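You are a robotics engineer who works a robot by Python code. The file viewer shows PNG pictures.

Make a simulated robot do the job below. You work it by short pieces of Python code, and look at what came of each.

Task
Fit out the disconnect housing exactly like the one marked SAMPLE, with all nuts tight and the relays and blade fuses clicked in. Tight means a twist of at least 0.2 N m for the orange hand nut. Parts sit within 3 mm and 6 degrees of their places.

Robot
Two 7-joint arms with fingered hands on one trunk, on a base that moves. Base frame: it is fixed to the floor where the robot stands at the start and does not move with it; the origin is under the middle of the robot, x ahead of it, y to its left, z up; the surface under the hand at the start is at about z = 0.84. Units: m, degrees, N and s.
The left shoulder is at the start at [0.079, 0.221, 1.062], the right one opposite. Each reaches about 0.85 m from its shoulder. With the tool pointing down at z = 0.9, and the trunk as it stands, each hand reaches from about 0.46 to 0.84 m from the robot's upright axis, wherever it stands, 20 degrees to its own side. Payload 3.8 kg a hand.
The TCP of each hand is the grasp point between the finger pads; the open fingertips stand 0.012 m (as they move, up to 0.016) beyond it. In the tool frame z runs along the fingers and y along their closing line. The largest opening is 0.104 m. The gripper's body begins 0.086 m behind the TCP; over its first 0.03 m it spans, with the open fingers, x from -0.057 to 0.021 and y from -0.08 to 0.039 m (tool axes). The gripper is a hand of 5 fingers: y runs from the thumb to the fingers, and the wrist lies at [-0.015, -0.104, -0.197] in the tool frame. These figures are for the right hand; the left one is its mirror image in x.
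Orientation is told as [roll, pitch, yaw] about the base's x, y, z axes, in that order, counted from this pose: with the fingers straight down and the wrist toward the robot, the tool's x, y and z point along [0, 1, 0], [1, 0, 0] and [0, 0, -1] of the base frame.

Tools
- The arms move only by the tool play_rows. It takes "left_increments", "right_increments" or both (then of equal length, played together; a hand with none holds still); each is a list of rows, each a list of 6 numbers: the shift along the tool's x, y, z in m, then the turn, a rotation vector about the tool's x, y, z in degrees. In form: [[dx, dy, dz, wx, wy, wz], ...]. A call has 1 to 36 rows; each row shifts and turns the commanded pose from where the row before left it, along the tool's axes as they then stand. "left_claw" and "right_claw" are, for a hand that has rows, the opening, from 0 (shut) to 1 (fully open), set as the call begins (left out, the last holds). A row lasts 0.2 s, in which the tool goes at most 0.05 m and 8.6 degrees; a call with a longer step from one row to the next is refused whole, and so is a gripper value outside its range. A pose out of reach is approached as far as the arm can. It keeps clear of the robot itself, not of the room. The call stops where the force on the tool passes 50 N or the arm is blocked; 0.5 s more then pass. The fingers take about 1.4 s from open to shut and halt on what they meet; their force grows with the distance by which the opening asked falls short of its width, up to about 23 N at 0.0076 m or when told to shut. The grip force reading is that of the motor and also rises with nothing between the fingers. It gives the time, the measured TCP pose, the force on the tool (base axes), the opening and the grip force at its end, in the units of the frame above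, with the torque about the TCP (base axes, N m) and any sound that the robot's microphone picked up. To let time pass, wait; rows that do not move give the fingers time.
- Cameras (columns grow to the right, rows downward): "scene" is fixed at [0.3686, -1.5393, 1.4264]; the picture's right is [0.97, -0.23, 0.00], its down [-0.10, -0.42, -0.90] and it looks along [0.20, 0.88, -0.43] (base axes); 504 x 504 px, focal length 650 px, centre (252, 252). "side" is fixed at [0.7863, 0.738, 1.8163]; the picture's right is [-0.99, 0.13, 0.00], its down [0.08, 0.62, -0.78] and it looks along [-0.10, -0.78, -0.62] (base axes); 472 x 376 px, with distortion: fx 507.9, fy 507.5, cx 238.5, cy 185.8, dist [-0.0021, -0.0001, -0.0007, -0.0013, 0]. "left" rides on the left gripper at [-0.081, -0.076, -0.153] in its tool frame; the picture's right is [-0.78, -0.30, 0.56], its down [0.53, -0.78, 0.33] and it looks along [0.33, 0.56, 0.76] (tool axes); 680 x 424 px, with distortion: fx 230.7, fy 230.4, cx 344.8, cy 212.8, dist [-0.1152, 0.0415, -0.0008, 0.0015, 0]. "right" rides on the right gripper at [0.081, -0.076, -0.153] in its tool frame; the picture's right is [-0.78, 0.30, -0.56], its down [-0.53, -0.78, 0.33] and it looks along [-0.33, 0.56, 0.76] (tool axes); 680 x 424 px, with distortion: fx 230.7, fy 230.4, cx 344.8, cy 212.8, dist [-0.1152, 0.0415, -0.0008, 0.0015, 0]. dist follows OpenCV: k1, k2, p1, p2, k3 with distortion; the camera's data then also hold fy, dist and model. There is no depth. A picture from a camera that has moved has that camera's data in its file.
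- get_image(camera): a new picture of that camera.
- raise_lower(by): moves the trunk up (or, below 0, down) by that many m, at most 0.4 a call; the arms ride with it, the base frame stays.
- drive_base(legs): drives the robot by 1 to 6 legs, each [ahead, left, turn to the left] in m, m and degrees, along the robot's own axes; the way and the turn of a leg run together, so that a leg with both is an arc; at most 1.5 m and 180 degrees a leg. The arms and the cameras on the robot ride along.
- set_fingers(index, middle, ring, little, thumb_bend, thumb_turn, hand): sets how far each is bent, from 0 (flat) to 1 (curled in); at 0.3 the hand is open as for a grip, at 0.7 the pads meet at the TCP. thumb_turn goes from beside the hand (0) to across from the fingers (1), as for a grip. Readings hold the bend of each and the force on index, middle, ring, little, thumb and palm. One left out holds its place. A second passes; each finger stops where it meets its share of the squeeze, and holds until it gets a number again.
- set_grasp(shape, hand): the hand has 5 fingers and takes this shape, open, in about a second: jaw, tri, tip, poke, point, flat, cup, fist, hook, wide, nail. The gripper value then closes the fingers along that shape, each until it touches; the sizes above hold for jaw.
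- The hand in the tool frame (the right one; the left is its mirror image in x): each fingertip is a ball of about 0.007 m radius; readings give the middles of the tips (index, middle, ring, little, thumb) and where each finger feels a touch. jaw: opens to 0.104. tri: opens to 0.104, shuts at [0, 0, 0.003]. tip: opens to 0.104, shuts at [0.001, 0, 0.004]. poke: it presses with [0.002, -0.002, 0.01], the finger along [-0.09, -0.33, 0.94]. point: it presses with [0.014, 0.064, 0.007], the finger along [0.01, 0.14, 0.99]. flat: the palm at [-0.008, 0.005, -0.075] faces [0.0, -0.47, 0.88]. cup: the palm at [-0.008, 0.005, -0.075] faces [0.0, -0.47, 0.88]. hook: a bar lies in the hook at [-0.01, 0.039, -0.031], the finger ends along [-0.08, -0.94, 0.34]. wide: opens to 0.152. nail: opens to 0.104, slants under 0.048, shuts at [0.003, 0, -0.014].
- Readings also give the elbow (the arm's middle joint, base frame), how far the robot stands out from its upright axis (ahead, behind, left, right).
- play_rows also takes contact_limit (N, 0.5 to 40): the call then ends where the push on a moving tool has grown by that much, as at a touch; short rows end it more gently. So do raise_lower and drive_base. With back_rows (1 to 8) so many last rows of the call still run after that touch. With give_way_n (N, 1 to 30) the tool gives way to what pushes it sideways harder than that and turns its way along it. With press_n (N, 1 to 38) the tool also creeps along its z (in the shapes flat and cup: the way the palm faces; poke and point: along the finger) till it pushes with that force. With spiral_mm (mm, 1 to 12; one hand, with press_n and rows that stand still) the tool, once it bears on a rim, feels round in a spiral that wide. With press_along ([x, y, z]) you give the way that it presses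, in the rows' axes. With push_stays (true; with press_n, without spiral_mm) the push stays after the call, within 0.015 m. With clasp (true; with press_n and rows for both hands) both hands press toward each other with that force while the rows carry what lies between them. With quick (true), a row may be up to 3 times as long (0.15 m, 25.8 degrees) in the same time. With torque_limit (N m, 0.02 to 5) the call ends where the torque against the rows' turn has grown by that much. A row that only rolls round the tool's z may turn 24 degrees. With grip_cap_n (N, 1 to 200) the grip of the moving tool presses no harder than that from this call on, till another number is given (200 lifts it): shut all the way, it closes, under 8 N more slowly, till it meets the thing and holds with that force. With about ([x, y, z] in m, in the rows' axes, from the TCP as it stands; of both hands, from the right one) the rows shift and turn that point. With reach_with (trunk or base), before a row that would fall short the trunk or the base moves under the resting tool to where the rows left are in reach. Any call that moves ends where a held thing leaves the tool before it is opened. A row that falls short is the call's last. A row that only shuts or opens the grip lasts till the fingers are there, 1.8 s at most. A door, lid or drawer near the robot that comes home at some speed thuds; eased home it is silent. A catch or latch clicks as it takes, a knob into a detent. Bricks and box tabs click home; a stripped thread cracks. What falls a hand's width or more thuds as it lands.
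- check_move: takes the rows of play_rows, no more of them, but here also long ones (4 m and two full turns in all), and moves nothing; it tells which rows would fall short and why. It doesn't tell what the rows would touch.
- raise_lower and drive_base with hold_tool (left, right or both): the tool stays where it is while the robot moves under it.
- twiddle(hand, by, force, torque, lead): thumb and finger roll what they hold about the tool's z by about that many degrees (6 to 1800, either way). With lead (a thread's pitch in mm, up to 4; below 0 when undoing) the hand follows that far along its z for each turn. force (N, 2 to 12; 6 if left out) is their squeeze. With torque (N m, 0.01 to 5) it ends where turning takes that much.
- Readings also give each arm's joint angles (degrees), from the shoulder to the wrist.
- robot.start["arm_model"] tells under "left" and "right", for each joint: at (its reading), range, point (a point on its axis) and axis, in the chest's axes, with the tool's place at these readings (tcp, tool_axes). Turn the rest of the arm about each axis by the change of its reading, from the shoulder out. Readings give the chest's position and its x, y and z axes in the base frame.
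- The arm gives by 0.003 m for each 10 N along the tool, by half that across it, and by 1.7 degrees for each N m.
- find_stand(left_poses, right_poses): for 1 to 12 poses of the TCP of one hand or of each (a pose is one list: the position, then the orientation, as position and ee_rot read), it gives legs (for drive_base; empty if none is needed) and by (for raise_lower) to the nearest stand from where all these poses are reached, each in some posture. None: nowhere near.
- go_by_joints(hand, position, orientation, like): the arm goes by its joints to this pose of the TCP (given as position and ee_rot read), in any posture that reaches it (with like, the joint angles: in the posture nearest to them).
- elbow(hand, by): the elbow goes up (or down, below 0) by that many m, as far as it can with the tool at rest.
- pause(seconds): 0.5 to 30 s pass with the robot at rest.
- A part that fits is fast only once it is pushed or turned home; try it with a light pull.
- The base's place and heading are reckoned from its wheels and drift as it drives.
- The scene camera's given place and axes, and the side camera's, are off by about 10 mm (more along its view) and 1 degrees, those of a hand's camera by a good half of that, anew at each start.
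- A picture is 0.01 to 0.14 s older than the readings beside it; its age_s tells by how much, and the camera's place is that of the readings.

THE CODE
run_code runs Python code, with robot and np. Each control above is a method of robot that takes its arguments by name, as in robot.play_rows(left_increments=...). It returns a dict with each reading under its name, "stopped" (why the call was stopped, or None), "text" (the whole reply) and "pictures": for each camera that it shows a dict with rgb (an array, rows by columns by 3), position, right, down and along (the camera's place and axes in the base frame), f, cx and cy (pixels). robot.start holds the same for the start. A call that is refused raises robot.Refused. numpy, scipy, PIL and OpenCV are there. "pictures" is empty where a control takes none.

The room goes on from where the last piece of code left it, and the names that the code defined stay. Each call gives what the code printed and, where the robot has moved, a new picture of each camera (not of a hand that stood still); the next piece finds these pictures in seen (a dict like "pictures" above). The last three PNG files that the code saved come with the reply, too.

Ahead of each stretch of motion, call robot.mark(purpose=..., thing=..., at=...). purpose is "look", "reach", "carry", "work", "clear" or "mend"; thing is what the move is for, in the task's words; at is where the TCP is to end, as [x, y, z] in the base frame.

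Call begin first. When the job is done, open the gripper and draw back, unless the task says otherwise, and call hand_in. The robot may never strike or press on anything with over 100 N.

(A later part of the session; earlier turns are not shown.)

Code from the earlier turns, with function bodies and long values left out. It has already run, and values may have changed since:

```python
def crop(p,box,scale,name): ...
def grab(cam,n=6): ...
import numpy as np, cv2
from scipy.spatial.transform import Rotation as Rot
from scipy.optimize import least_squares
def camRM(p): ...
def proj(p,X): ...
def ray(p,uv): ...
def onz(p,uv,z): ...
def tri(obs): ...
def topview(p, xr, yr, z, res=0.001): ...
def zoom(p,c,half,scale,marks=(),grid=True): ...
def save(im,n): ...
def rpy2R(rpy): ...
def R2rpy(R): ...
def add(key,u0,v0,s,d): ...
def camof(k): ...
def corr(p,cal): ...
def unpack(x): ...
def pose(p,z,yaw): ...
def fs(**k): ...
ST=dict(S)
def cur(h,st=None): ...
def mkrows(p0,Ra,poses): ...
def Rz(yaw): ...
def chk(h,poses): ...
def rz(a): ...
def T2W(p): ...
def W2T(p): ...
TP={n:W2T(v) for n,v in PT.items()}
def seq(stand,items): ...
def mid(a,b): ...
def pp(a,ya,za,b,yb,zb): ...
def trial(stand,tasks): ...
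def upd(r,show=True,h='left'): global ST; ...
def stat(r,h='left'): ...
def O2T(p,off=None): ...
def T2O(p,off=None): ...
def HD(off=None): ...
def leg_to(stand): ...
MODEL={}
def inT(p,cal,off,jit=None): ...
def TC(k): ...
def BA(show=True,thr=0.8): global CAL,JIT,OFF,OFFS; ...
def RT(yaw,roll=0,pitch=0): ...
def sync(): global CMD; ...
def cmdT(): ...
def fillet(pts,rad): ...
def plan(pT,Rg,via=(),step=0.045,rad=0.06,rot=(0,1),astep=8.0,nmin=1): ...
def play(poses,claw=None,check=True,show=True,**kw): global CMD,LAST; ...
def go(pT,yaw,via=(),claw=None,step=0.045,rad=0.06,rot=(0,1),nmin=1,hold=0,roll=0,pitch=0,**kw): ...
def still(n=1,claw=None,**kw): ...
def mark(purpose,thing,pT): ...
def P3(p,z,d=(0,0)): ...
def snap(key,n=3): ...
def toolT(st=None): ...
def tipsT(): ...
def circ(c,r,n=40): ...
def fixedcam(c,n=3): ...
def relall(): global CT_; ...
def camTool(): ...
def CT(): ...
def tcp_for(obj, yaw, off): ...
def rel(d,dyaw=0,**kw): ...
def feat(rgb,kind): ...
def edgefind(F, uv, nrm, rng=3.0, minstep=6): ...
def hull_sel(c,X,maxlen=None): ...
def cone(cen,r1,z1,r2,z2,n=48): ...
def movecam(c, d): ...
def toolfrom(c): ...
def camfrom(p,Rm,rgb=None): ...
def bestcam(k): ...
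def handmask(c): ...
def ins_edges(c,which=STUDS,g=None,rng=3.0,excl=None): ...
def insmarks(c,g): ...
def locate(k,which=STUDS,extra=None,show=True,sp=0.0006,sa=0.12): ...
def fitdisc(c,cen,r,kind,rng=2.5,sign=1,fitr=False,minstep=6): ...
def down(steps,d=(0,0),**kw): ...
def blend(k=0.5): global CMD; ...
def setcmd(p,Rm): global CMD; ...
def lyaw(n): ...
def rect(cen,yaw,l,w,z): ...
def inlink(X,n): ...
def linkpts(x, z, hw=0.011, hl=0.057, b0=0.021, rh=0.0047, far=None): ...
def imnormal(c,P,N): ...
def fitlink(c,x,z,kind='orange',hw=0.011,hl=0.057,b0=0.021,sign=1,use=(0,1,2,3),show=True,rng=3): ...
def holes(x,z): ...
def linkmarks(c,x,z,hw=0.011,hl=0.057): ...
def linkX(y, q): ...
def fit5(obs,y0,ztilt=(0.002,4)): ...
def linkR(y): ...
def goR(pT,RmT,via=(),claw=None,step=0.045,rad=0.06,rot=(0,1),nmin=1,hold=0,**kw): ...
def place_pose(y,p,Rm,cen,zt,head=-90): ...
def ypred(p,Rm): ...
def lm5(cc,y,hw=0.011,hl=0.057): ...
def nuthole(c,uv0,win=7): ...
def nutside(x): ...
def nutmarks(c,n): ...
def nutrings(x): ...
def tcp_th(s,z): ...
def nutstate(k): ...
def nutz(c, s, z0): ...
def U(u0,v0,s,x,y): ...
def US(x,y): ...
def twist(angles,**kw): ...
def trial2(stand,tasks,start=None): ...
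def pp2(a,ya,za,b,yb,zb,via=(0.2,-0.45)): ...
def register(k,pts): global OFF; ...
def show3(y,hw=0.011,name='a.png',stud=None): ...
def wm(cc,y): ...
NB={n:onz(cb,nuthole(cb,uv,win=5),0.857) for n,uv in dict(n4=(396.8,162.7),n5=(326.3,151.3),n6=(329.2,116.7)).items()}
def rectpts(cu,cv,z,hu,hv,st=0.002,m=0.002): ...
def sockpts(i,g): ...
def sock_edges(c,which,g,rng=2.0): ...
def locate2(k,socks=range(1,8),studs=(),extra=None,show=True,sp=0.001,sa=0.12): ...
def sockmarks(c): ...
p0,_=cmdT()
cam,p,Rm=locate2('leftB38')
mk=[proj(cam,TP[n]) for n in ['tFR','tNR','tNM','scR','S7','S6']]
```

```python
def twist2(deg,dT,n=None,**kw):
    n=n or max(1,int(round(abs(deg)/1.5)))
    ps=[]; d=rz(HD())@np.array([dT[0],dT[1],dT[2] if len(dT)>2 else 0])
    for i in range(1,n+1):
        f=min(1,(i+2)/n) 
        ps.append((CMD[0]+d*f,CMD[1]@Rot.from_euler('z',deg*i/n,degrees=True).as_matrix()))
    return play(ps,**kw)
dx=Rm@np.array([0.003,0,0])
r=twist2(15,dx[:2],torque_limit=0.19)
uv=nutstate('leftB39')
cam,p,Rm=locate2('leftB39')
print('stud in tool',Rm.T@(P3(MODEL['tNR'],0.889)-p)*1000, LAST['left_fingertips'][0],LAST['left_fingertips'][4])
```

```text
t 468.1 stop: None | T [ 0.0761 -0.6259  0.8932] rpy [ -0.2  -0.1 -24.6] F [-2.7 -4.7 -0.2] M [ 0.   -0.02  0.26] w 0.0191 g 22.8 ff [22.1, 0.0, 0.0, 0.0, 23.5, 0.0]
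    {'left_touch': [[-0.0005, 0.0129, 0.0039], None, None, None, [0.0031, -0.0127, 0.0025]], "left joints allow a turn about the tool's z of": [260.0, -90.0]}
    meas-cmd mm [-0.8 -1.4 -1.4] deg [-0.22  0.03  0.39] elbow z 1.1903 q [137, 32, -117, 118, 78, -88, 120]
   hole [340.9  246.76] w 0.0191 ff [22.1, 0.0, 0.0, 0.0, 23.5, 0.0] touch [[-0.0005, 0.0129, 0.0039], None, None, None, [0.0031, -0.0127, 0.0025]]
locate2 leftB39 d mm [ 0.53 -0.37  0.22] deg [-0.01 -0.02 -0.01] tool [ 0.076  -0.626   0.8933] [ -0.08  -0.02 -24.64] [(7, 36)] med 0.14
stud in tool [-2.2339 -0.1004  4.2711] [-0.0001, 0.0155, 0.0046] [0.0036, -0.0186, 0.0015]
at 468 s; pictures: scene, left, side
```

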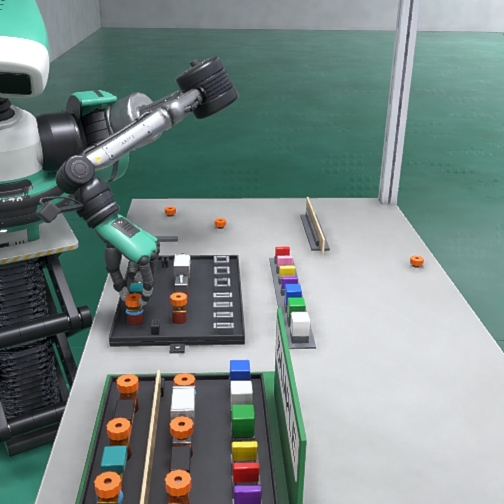

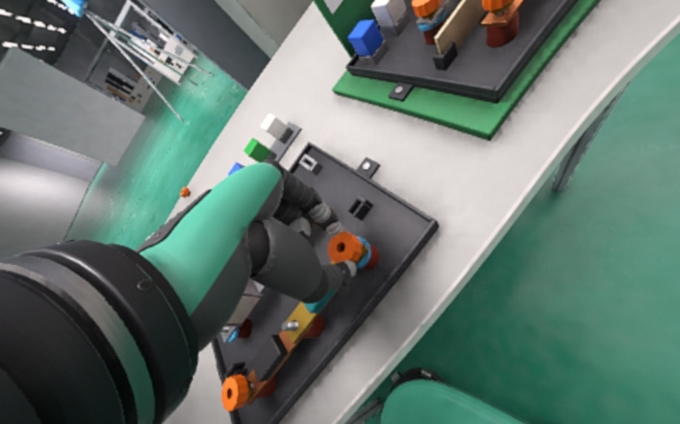

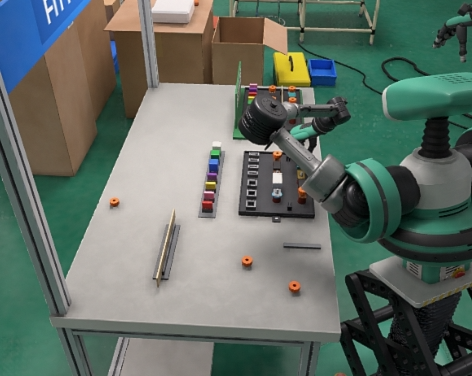

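```python
dx=Rm@np.array([-0.0007,0,0])
r=twist2(6,dx[:2],n=5,torque_limit=0.05)
```

```text
t 469.5 stop: None | T [ 0.0815 -0.6235  0.8928] rpy [ -0.2   0.1 -30.6] F [12.5  0.4  0.8] M [-0.07 -0.04  0.02] w 0.0181 g 23.0 ff [16.5, 0.0, 0.1, 0.1, 9.1, 0.1]
    {'left_touch': [[-0.0016, 0.0077, 0.0022], None, None, None, [0.0082, -0.0057, -0.0028]], "left joints allow a turn about the tool's z of": [260.0, -100.0]}
    meas-cmd mm [ 4.8  1.7 -1.8] deg [-0.09  0.2   0.39] elbow z 1.1833 q [137, 35, -117, 120, 75, -85, 115]
at 469 s; pictures: scene, right, left, side
```

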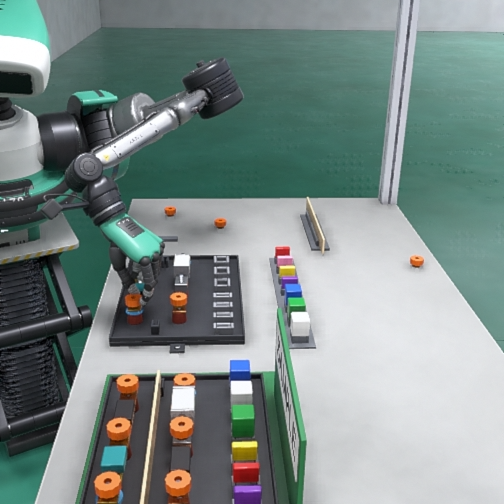

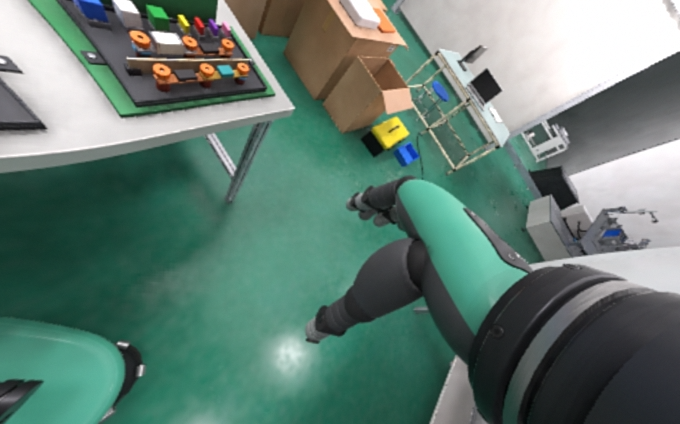

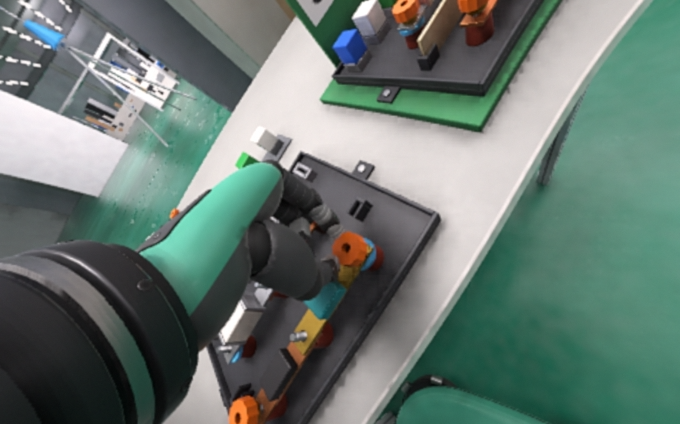

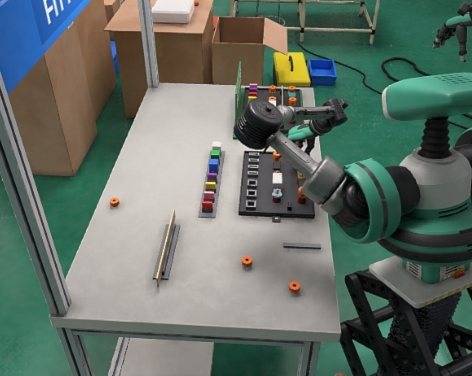

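```python
mark('clear','hand nut',P3(MODEL['tNR'],0.925))
r=down([0,0,0,-5,-8,-8],claw=0.33)
c=snap('leftB40')
cam,p,Rm=locate2('leftB40')
print(nutz(cam,'NR',0.8955),nutz(cam,'FR',0.8955))
print(ST['robot x, y, heading'])
mk=[proj(cam,TP[n]) for n in ['tFR','tNR','tNM','tFM','scR','S7','S6']]
save(zoom(cam,(345,270),100,7,marks=mk),'z.png')
```

```text
t 472.6 stop: None | T [ 0.075  -0.6245  0.9148] rpy [ -0.3  -0.2 -31.1] F [0.3 1.1 0.1] M [ 0.01 -0.04  0.02] w 0.0346 g 0.1 ff [0.0, 0.0, 0.1, 0.1, 0.1, 0.1]
    {"left joints allow a turn about the tool's z of": [250.0, -100.0]}
    meas-cmd mm [-1.7  0.7 -0.8] deg [-0.36  0.04 -0.11] elbow z 1.1898 q [139, 35, -115, 120, 77, -86, 113]
locate2 leftB40 d mm [0. 0. 0.] deg [0. 0. 0.] tool [ 0.0753 -0.6254  0.9145] [ -0.29  -0.12 -31.12] [] med 0.0
(np.float64(0.8948608051097401), array([ 0.3576, -0.895 ]), array([354.2864, 251.0283])) (np.float64(0.8967046044864464), array([-1.2512,  2.5827]), array([308.4359, 212.7161]))
[0.1649, -0.097, -71.5]
at 473 s; pictures: scene, left, side, z.png
```

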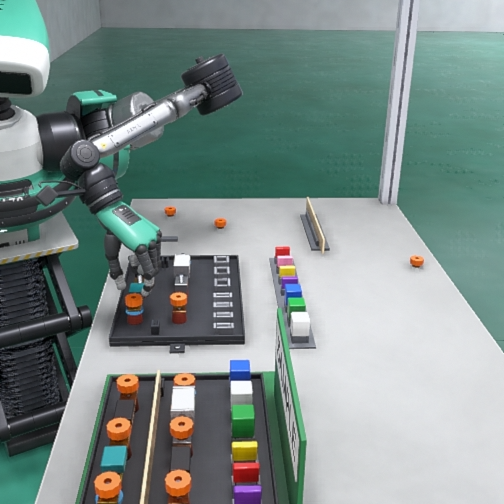

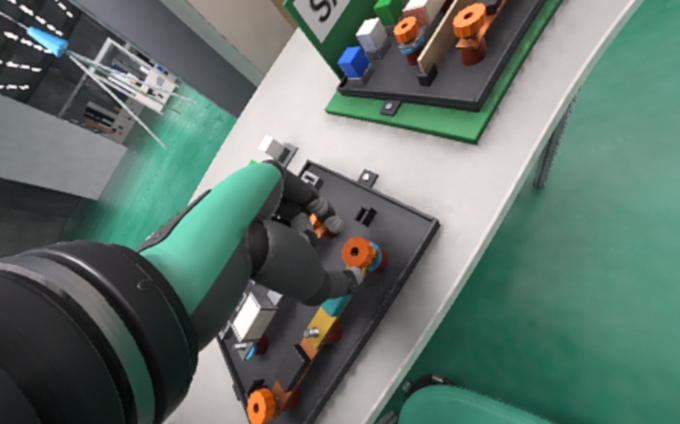

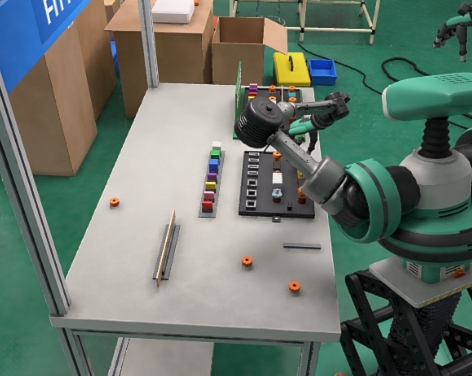

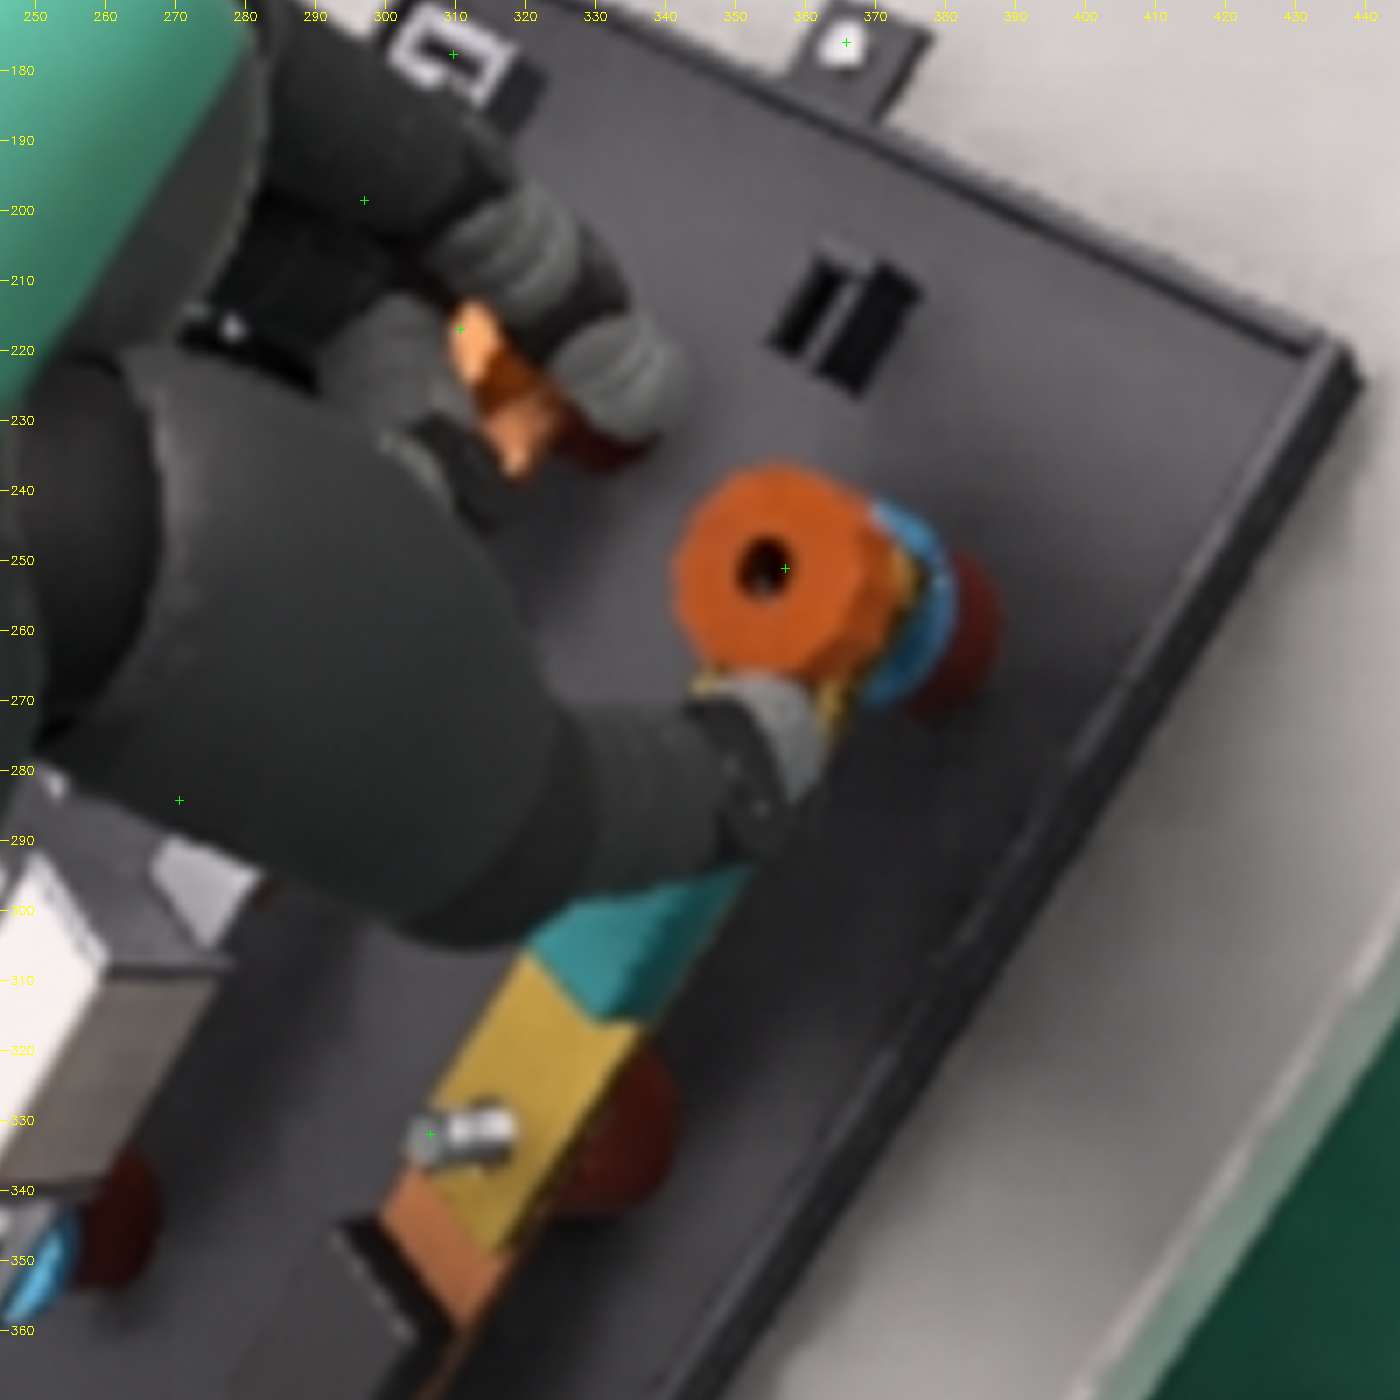

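```python
setcmd(p,Rm)
mark('reach','hand nut',P3(NB['n5'],0.8548))
r=go(P3(NB['n5'],0.872),-20,via=[(0.085,-0.622,0.932),(0.56,-0.45,0.93)],claw=0.4,step=0.04,rad=0.05,hold=1)
c=snap('leftB41')
uv0=proj(c,NB['n5']); uv=nuthole(c,uv0); n=onz(c,uv,0.857); print(uv0,uv,n)
p,Rm=toolfrom(c)[:2]; print(p)
save(zoom(c,(345,250),60,8,marks=[uv,uv0]),'z.png')
```

```text
t 476.7 stop: None | T [ 0.6268 -0.4065  0.8731] rpy [  0.4   0.2 -19.6] F [ 0.4 -0.1  0.1] M [0.01 0.01 0.02] w 0.0398 g 0.1 ff [0.1, 0.1, 0.1, 0.1, 0.0, 0.1]
    {"left joints allow a turn about the tool's z of": [40.0, -60.0]}
    meas-cmd mm [-0.8  2.6  1.1] deg [ 0.45 -0.02  0.39] elbow z 1.0872 q [127, 74, -120, 55, 83, -53, 28]
[350.7191 249.2733] [350.9229 247.8862] [ 0.6285 -0.41    0.857 ]
[ 0.6267 -0.4076  0.8721]
at 477 s; pictures: scene, left, side, z.png
```

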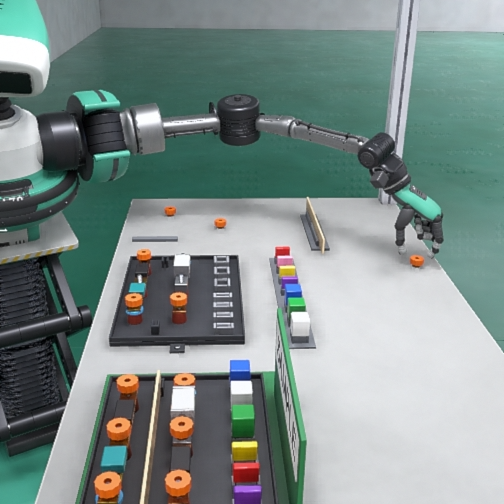

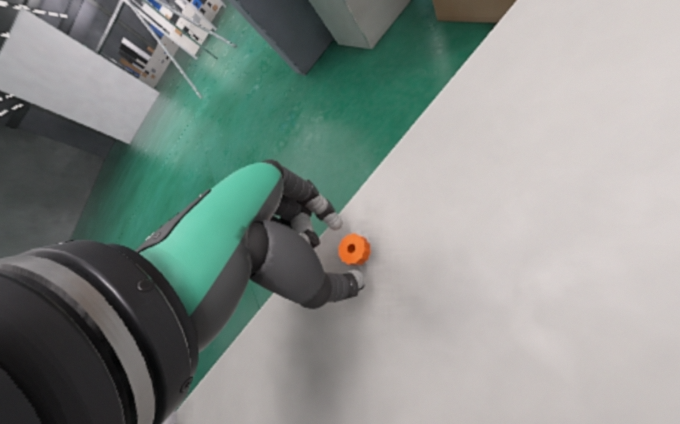

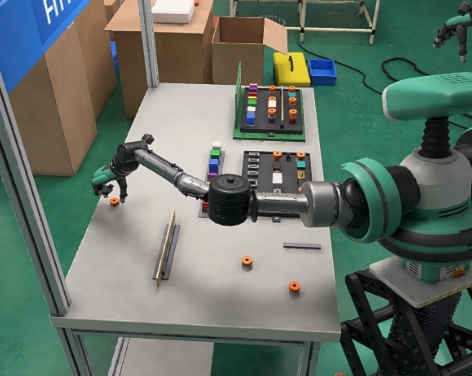

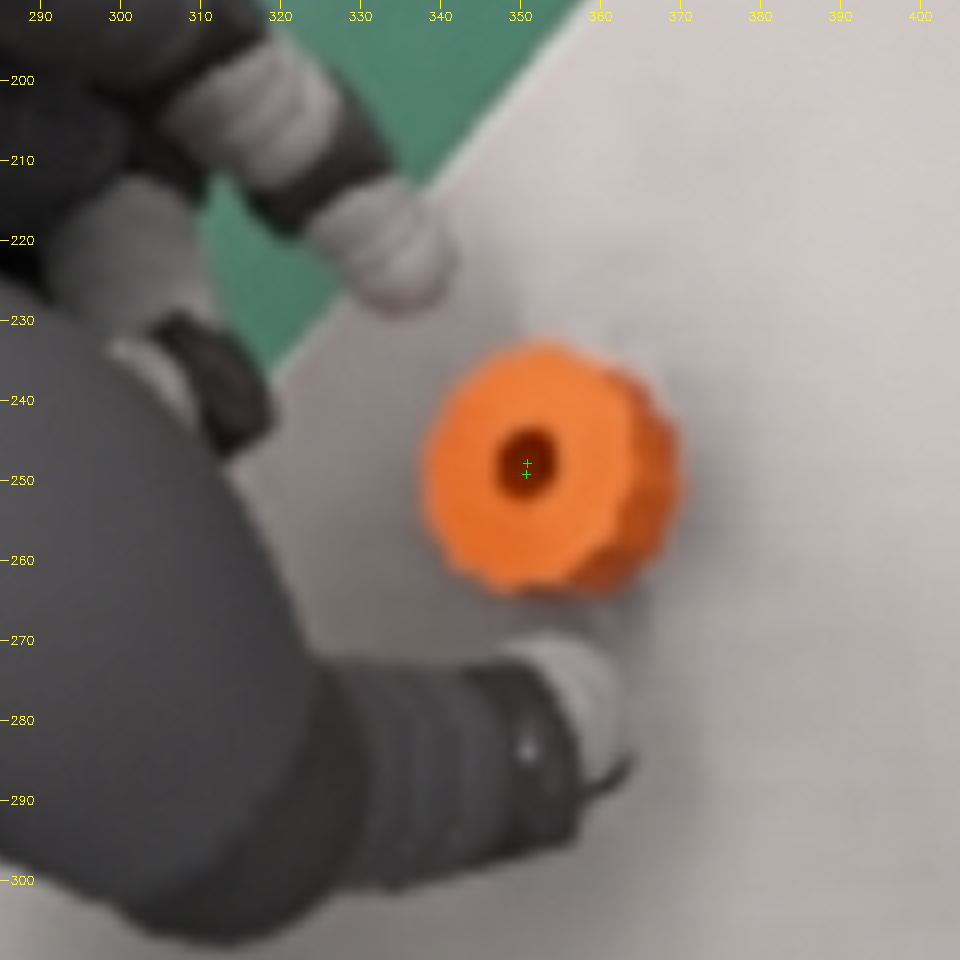

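```python
setcmd(p,Rm)
r=go(P3(n,0.8548),-20,via=[P3(n,0.866)],step=0.005,rad=0.002,hold=1)
c=snap('leftB42')
uv=nuthole(c,proj(c,n)); n=onz(c,uv,0.857); p,Rm=toolfrom(c)[:2]; print(uv,n,p,'tool off mm',Rm.T@(n-p)*1000)
print(LAST['left_fingertips'])
```

```text
t 478.8 stop: None | T [ 0.6287 -0.4086  0.8553] rpy [  0.    0.2 -20.2] F [1.  0.2 0.2] M [-0.01 -0.02 -0.01] w 0.0398 g 0.1 ff [0.0, 0.0, 0.0, 0.0, 0.0, 0.0]
    {"left joints allow a turn about the tool's z of": [40.0, -60.0]}
    meas-cmd mm [0.3 1.4 0.5] deg [ 0.1   0.17 -0.21] elbow z 1.0802 q [124, 74, -120, 54, 85, -50, 28]
[339.7707 247.019 ] [ 0.6278 -0.4103  0.857 ] [ 0.6292 -0.4093  0.8536] tool off mm [-1.4209 -0.9437 -3.3936]
[[0.0003, 0.0278, 0.0045], [0.009, -0.0039, -0.0474], [0.0251, -0.0073, -0.0538], [0.0363, -0.0085, -0.0623], [0.0004, -0.0281, 0.0028]]
at 479 s; pictures: scene, left, side
```

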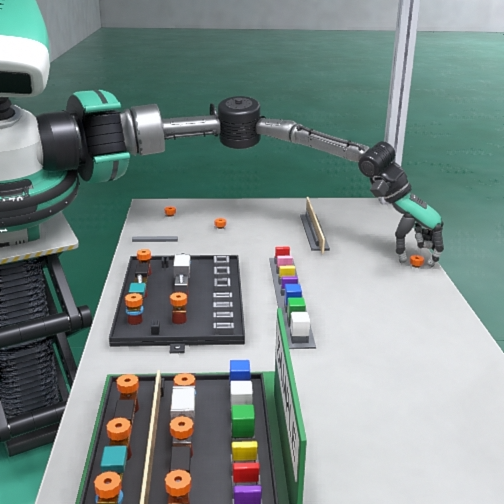

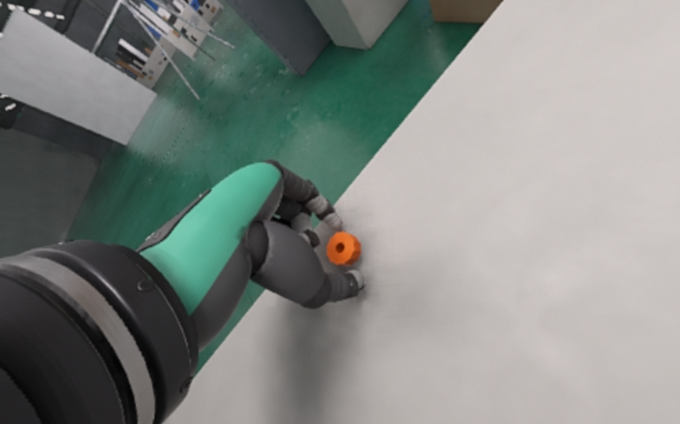

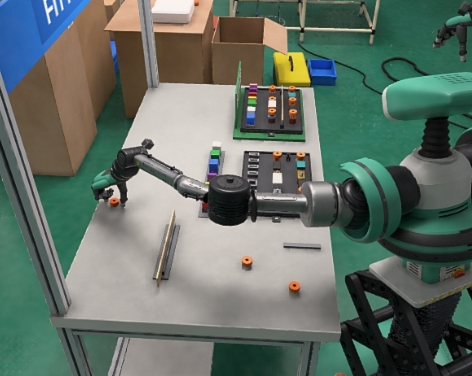

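```python
d=(Rm@np.array([-0.0012,0,0]))[:2]
r=down([0,0,0,0,0,0,0],d=d,claw=0,grip_cap_n=5)
uv=nutstate('leftB43')
if abs(uv[0]-339)<1.5 and ST['left_finger forces'][0]>3:
    mark('carry','hand nut',P3(MODEL['tFM'],0.897))
    p0,_=cmdT()
    r=go((0.588,-0.425,0.866),-18,via=[P3(p0,0.860)],step=0.005,rad=0.004)
    uv=nutstate('leftB44')
```

```text
t 480.6 stop: None | T [ 0.6295 -0.4101  0.8547] rpy [  0.    0.2 -20.2] F [ 0.3 -0.2  0.6] M [-0.02  0.02  0.03] w 0.0226 g 5.1 ff [4.5, 0.0, 0.1, 0.0, 4.5, 0.0]
    {'left_mean force': [0.1, 0.13, 0.06], 'left_touch': [[-0.001, 0.0145, 0.004], None, None, None, [0.0018, -0.012, 0.0032]], 'right_mean force': [-0.07, -0.14, 0.03], "left joints allow a turn about the tool's z of": [40.0, -60.0]}
    meas-cmd mm [ 1.4  1.  -0.1] deg [ 0.1   0.17 -0.21] elbow z 1.0842 q [124, 73, -120, 54, 85, -50, 28]
   hole [337.27 245.45] w 0.0226 ff [4.5, 0.0, 0.1, 0.0, 4.5, 0.0] touch [[-0.001, 0.0145, 0.004], None, None, None, [0.0018, -0.012, 0.0032]]
at 481 s; pictures: scene, left, side
```

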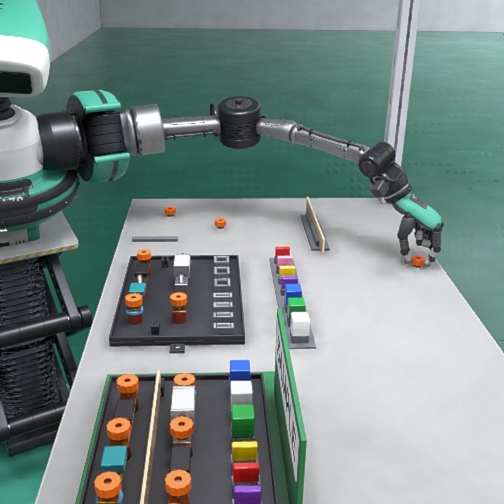

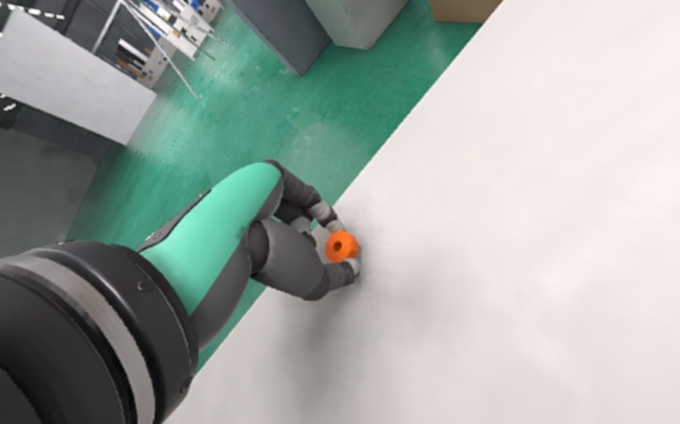

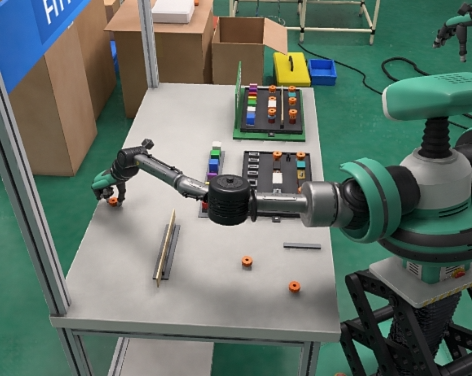

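```python
c=snap('leftB44',2); ct=CT()
def intool(uv,zt):
    c0=dict(ct); 
    f=least_squares(lambda xy:proj(ct,np.array([xy[0],xy[1],zt]))-uv,[0,0],x_scale=1e-3); return f.x*1000
for u_ in [(337.27,245.45),(338.36,247.6),(338.7,247.8),(339.77,247.02)]:
    print(u_,intool(np.array(u_),-0.0022))
print(LAST['left_fingertips'])
save(zoom(c,(340,248),35,14),'z.png')
```

```text
(337.27, 245.45) [1.     2.1862]
(338.36, 247.6) [ 0.6425 -0.0695]
(338.7, 247.8) [ 0.3974 -0.3935]
(339.77, 247.02) [-0.7746 -0.2931]
[[0.0005, 0.0194, 0.0046], [0.009, -0.0041, -0.0554], [0.0251, -0.0063, -0.0621], [0.036, -0.0081, -0.068], [0.0004, -0.0175, 0.0033]]
at 481 s; pictures: z.png
```

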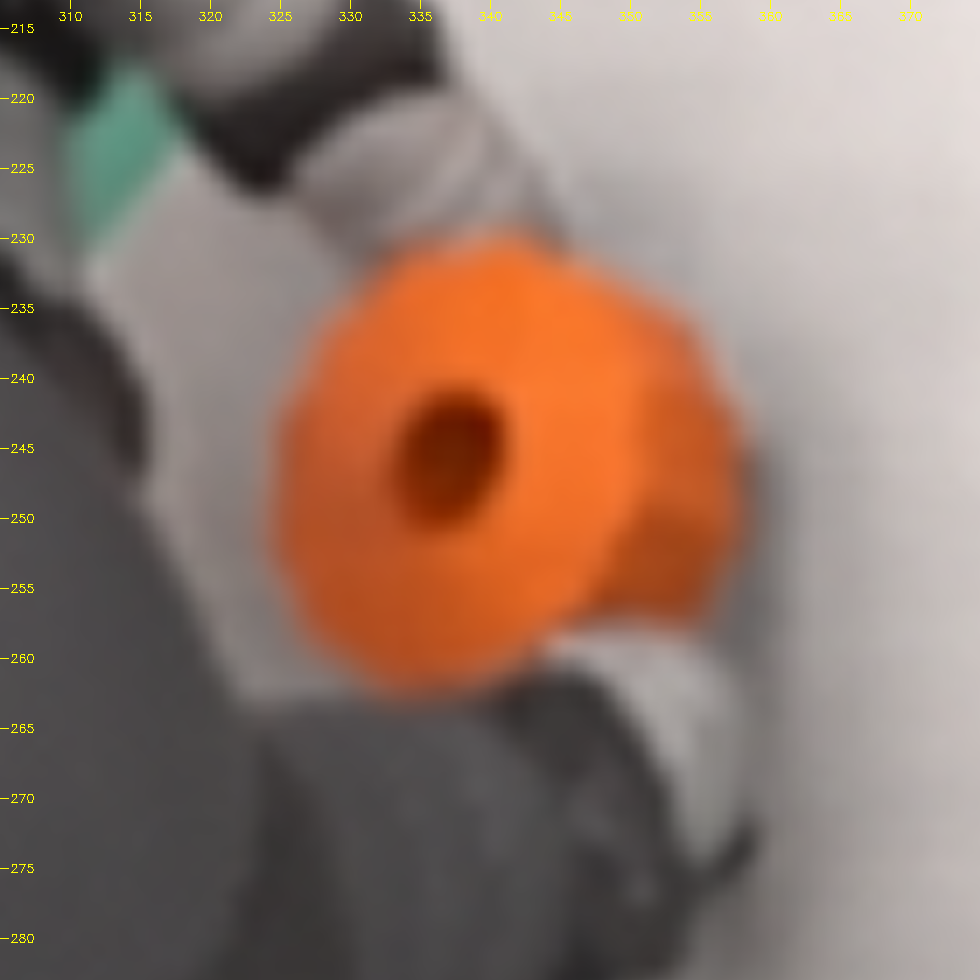

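```python
mark('carry','hand nut',P3(MODEL['tFM'],0.897))
p0,_=cmdT()
r=go((0.588,-0.425,0.866),-18,via=[P3(p0,0.860)],step=0.005,rad=0.004)
uv=nutstate('leftB45'); print(intool(uv,-0.0022)); print(LAST['left_fingertips'])
save(zoom(bestcam('leftB45'),(340,248),35,14),'z.png')
```

```text
t 483.2 stop: None | T [ 0.5892 -0.4221  0.8656] rpy [ -0.1   0.  -18.1] F [-0.2 -0.3  0. ] M [ 0.    0.   -0.01] w 0.0222 g 4.7 ff [4.5, 0.1, 0.1, 0.1, 4.5, 0.1]
    {'left_touch': [[-0.0009, 0.0149, 0.0043], None, None, None, [0.0007, -0.0122, 0.0032]], "left joints allow a turn about the tool's z of": [60.0, -70.0]}
    meas-cmd mm [ 1.2  2.9 -0.4] deg [-0.09  0.05 -0.11] elbow z 1.0795 q [128, 79, -119, 69, 73, -57, 41]
   hole [337.33 245.48] w 0.0222 ff [4.5, 0.1, 0.1, 0.1, 4.5, 0.1] touch [[-0.0009, 0.0149, 0.0043], None, None, None, [0.0007, -0.0122, 0.0032]]
[0.9535 2.135 ]
[[0.0005, 0.0194, 0.0046], [0.0087, -0.0029, -0.0569], [0.0253, -0.0054, -0.0628], [0.0364, -0.006, -0.0695], [0.0004, -0.0175, 0.0033]]
at 483 s; pictures: scene, left, side, z.png
```

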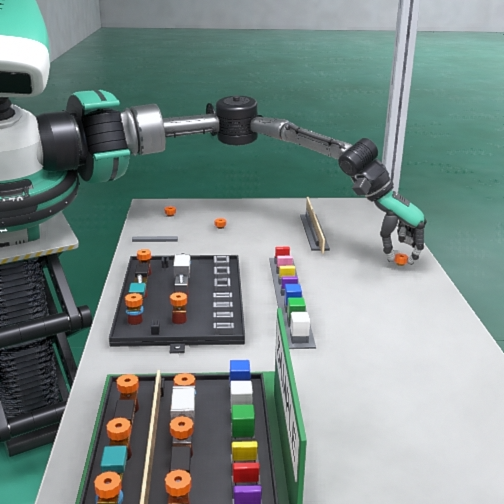

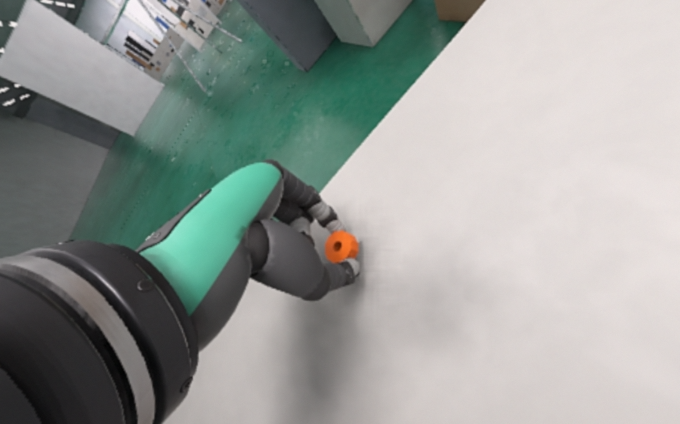

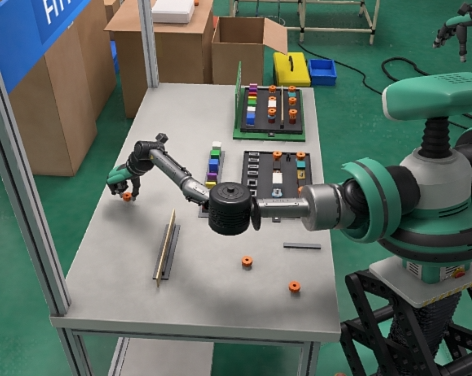

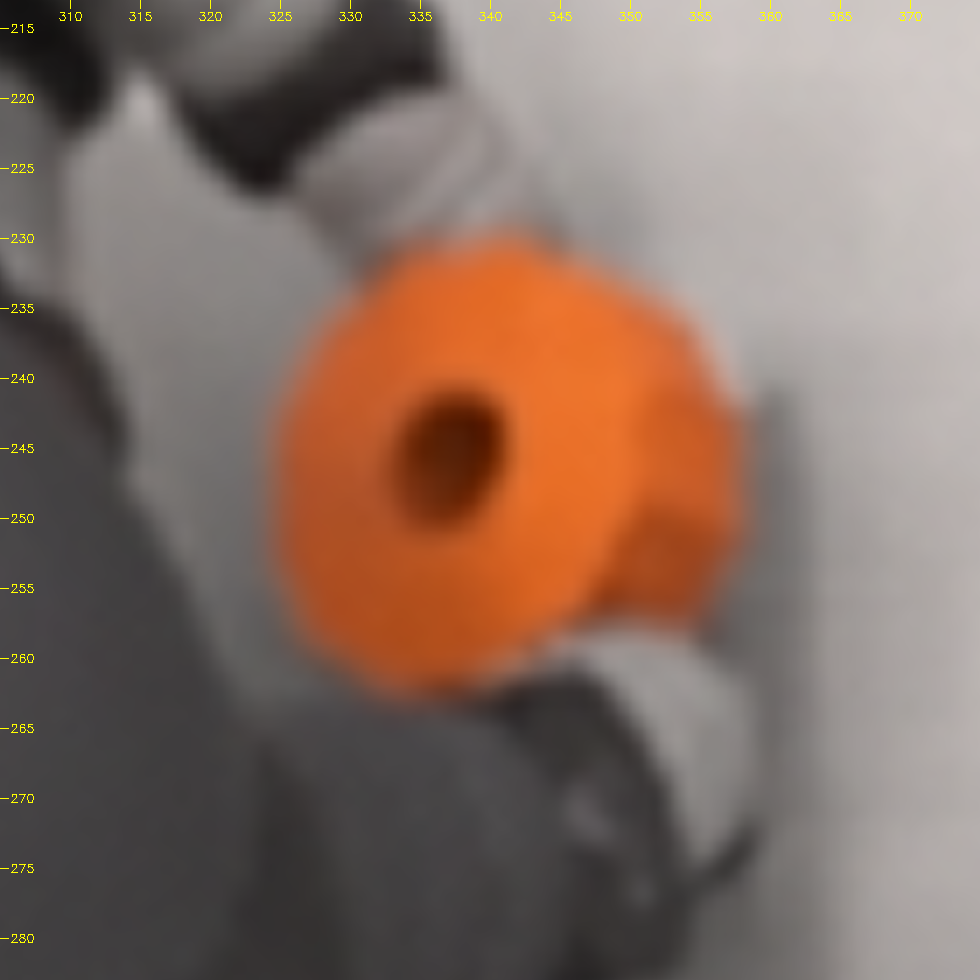

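```python
def tipmid():
    f=np.array(LAST['left_fingertips']); return (f[0]+f[4])/2
def nut_tool(uv):
    # nut axis from the pinch middle and the hole's ray
    m=tipmid(); ct=CT()
    f=least_squares(lambda q:np.r_[(proj(ct,q)-uv)/0.3,(q[0]-m[0])/0.0007,(q[1]-m[1])/0.0006,(q[2]+0.0022)/0.001],[0,0,-0.002],x_scale=1e-3); return f.x
nt=nut_tool(uv); print(nt*1000)
tg=tcp_for(MODEL['tFM'],8,nt[:2])
r=go(P3(tg,0.913),8,via=[(0.46,-0.465,0.916),(0.21,-0.535,0.916)],step=0.015,rad=0.04)
uv=nutstate('leftB46'); nt=nut_tool(uv); print(nt*1000)
cam,p,Rm=locate2('leftB46')
n=p+Rm@nt; print('nut',n, 'err mm',(n[:2]-MODEL['tFM'])*1000)
mk=[proj(cam,TP[k]) for k in ['tFM','tNR','tNM','scR','S7','S6','S5']]
save(zoom(cam,(370,245),100,7,marks=mk),'z.png')
```

```text
[ 0.4414  1.5184 -3.0756]
t 490.2 stop: None | T [ 0.1494 -0.5363  0.9137] rpy [-0.1  0.3  7.8] F [-0.2 -0.3 -1.1] M [ 0.   -0.03  0.01] w 0.0244 g 2.5 ff [2.8, 0.0, 0.1, 0.0, 2.6, 0.0]
    {'left_touch': [[-0.0013, 0.0135, 0.004], None, None, None, [0.0009, -0.0117, 0.0035]], "left joints allow a turn about the tool's z of": [290.0, -40.0]}
    meas-cmd mm [0.8 2.3 0.7] deg [-0.09  0.3  -0.21] elbow z 1.1775 q [140, 46, -118, 123, 86, -105, 139]
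   hole [337.52 245.77] w 0.0244 ff [2.8, 0.0, 0.1, 0.0, 2.6, 0.0] touch [[-0.0013, 0.0135, 0.004], None, None, None, [0.0009, -0.0117, 0.0035]]
[ 0.4807  1.3474 -2.8513]
locate2 leftB46 d mm [-0.92 -0.18  0.61] deg [-0.09 -0.2   0.07] tool [ 0.1483 -0.5364  0.9129] [-0.23  0.11  7.83] [(4, 36), (5, 36), (6, 36), (7, 36)] med 0.29
nut [ 0.1496 -0.5358  0.9157] err mm [-0.4198  2.2379]
at 490 s; pictures: scene, left, side, z.png
```

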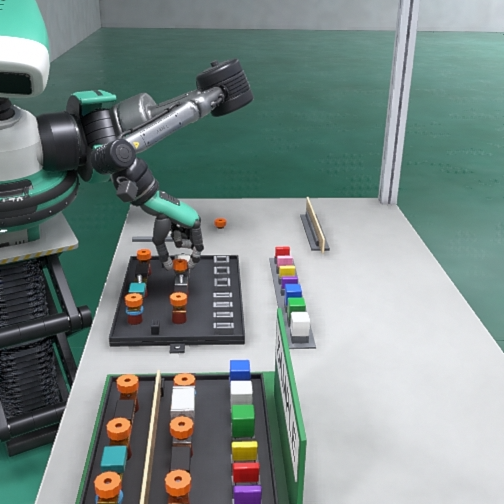

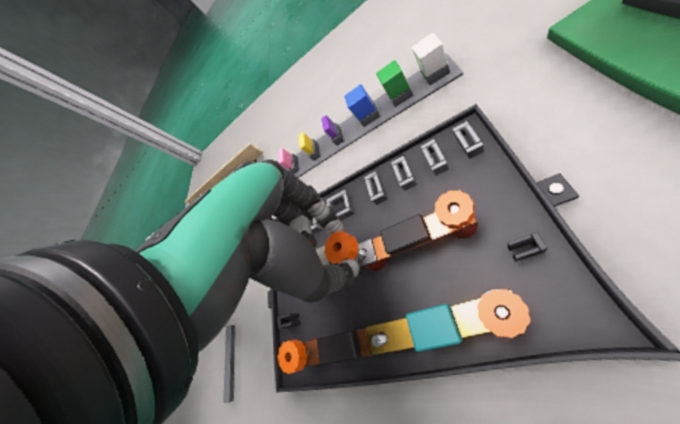

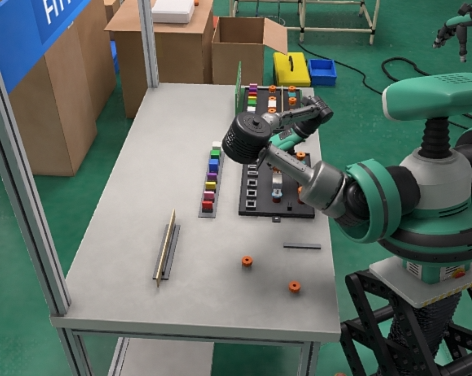

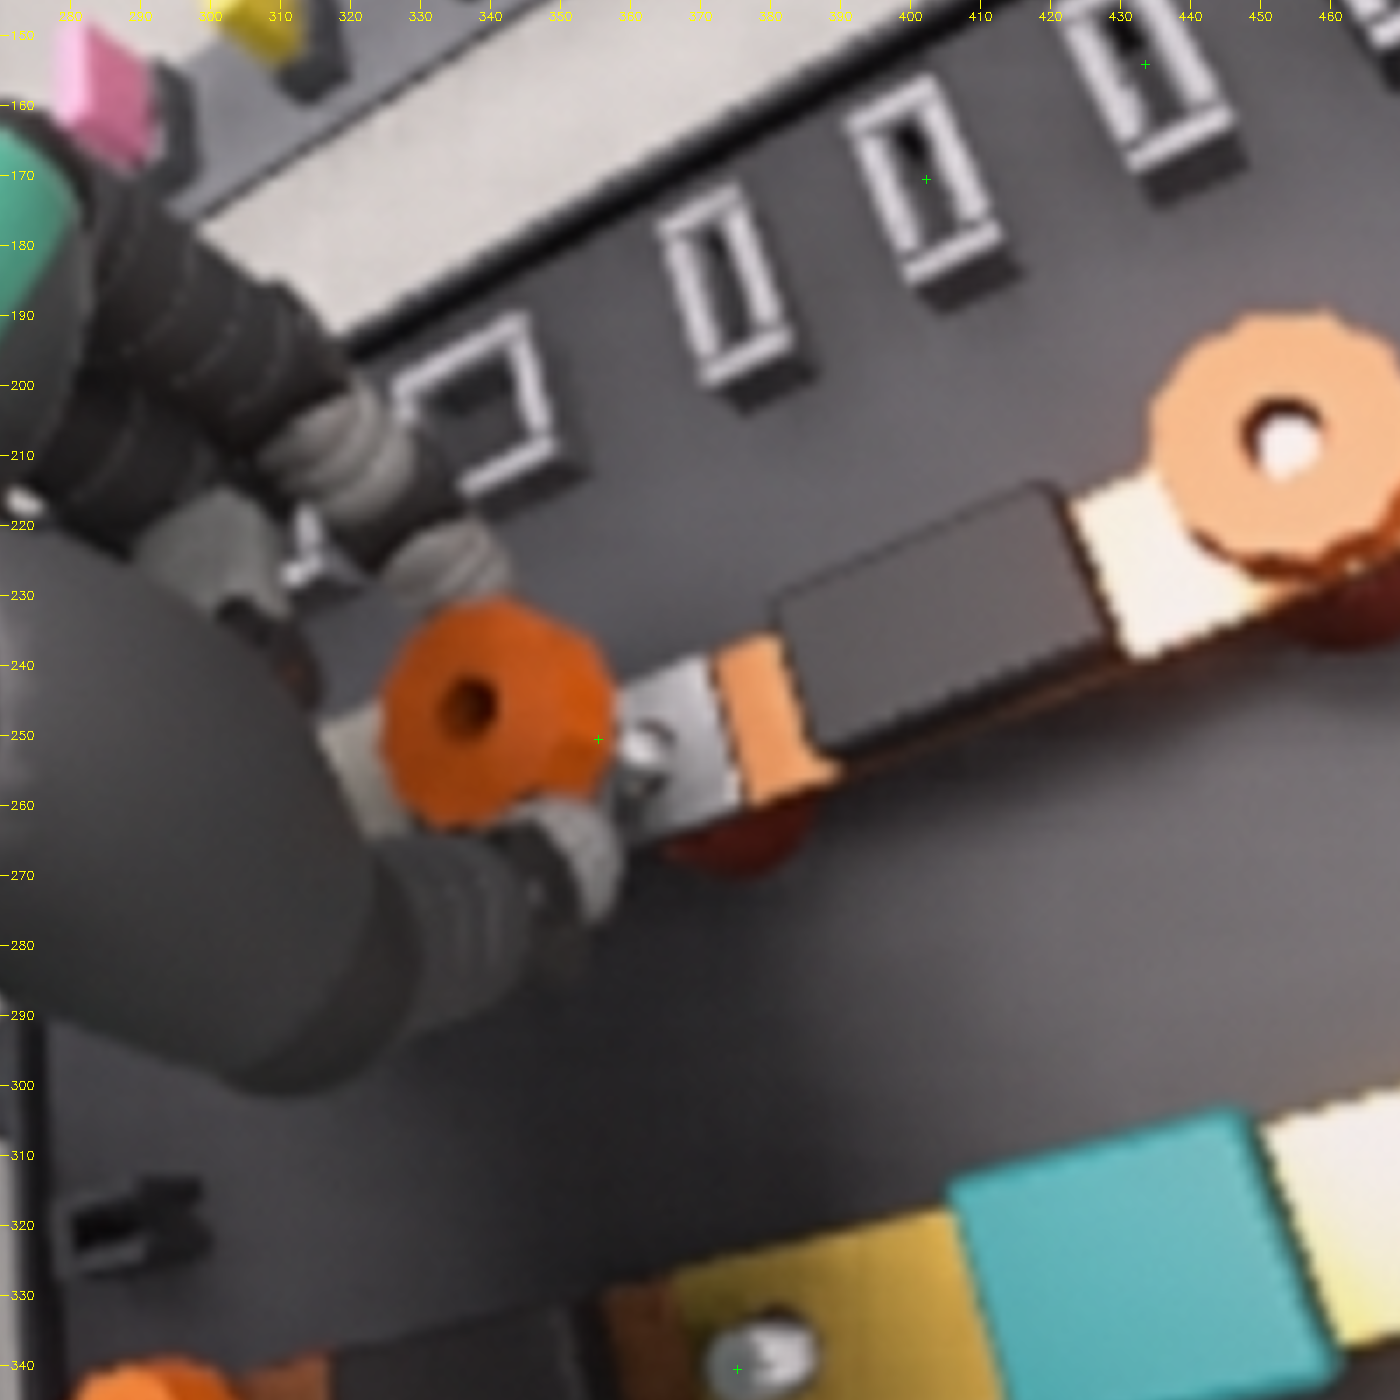

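```python
r=down([2.5,2.5,1.5],d=(0.0004,-0.0023),claw=0,grip_cap_n=5)
uv=nutstate('leftB47'); nt=nut_tool(uv); print(nt*1000)
cam,p,Rm=locate2('leftB47')
n=p+Rm@nt; print('nut',n, 'err mm',(n[:2]-MODEL['tFM'])*1000)
```

```text
t 491.0 stop: None | T [ 0.1497 -0.5382  0.9064] rpy [0.  0.4 7.8] F [0.5 0.4 1.4] M [-0.02  0.02  0.  ] w 0.0244 g 2.8 ff [2.6, 0.0, 0.0, 0.0, 2.7, 0.0]
    {'left_touch': [[-0.0012, 0.0135, 0.0039], None, None, None, [0.0003, -0.0118, 0.0041]], "left joints allow a turn about the tool's z of": [290.0, -40.0]}
    meas-cmd mm [ 0.7  2.7 -0.1] deg [ 0.01  0.4  -0.21] elbow z 1.1748 q [140, 46, -118, 123, 86, -104, 139]
   hole [337.65 245.63] w 0.0244 ff [2.6, 0.0, 0.0, 0.0, 2.7, 0.0] touch [[-0.0012, 0.0135, 0.0039], None, None, None, [0.0003, -0.0118, 0.0041]]
[ 0.3643  1.4102 -2.8182]
locate2 leftB47 d mm [ 0.21 -0.24  0.67] deg [-0.1  -0.37  0.07] tool [ 0.1493 -0.5385  0.9073] [-0.11  0.04  7.86] [(4, 36), (5, 36), (6, 36), (7, 36)] med 0.29
nut [ 0.1506 -0.5379  0.9101] err mm [0.6104 0.0753]
at 491 s; pictures: scene, left, side
```

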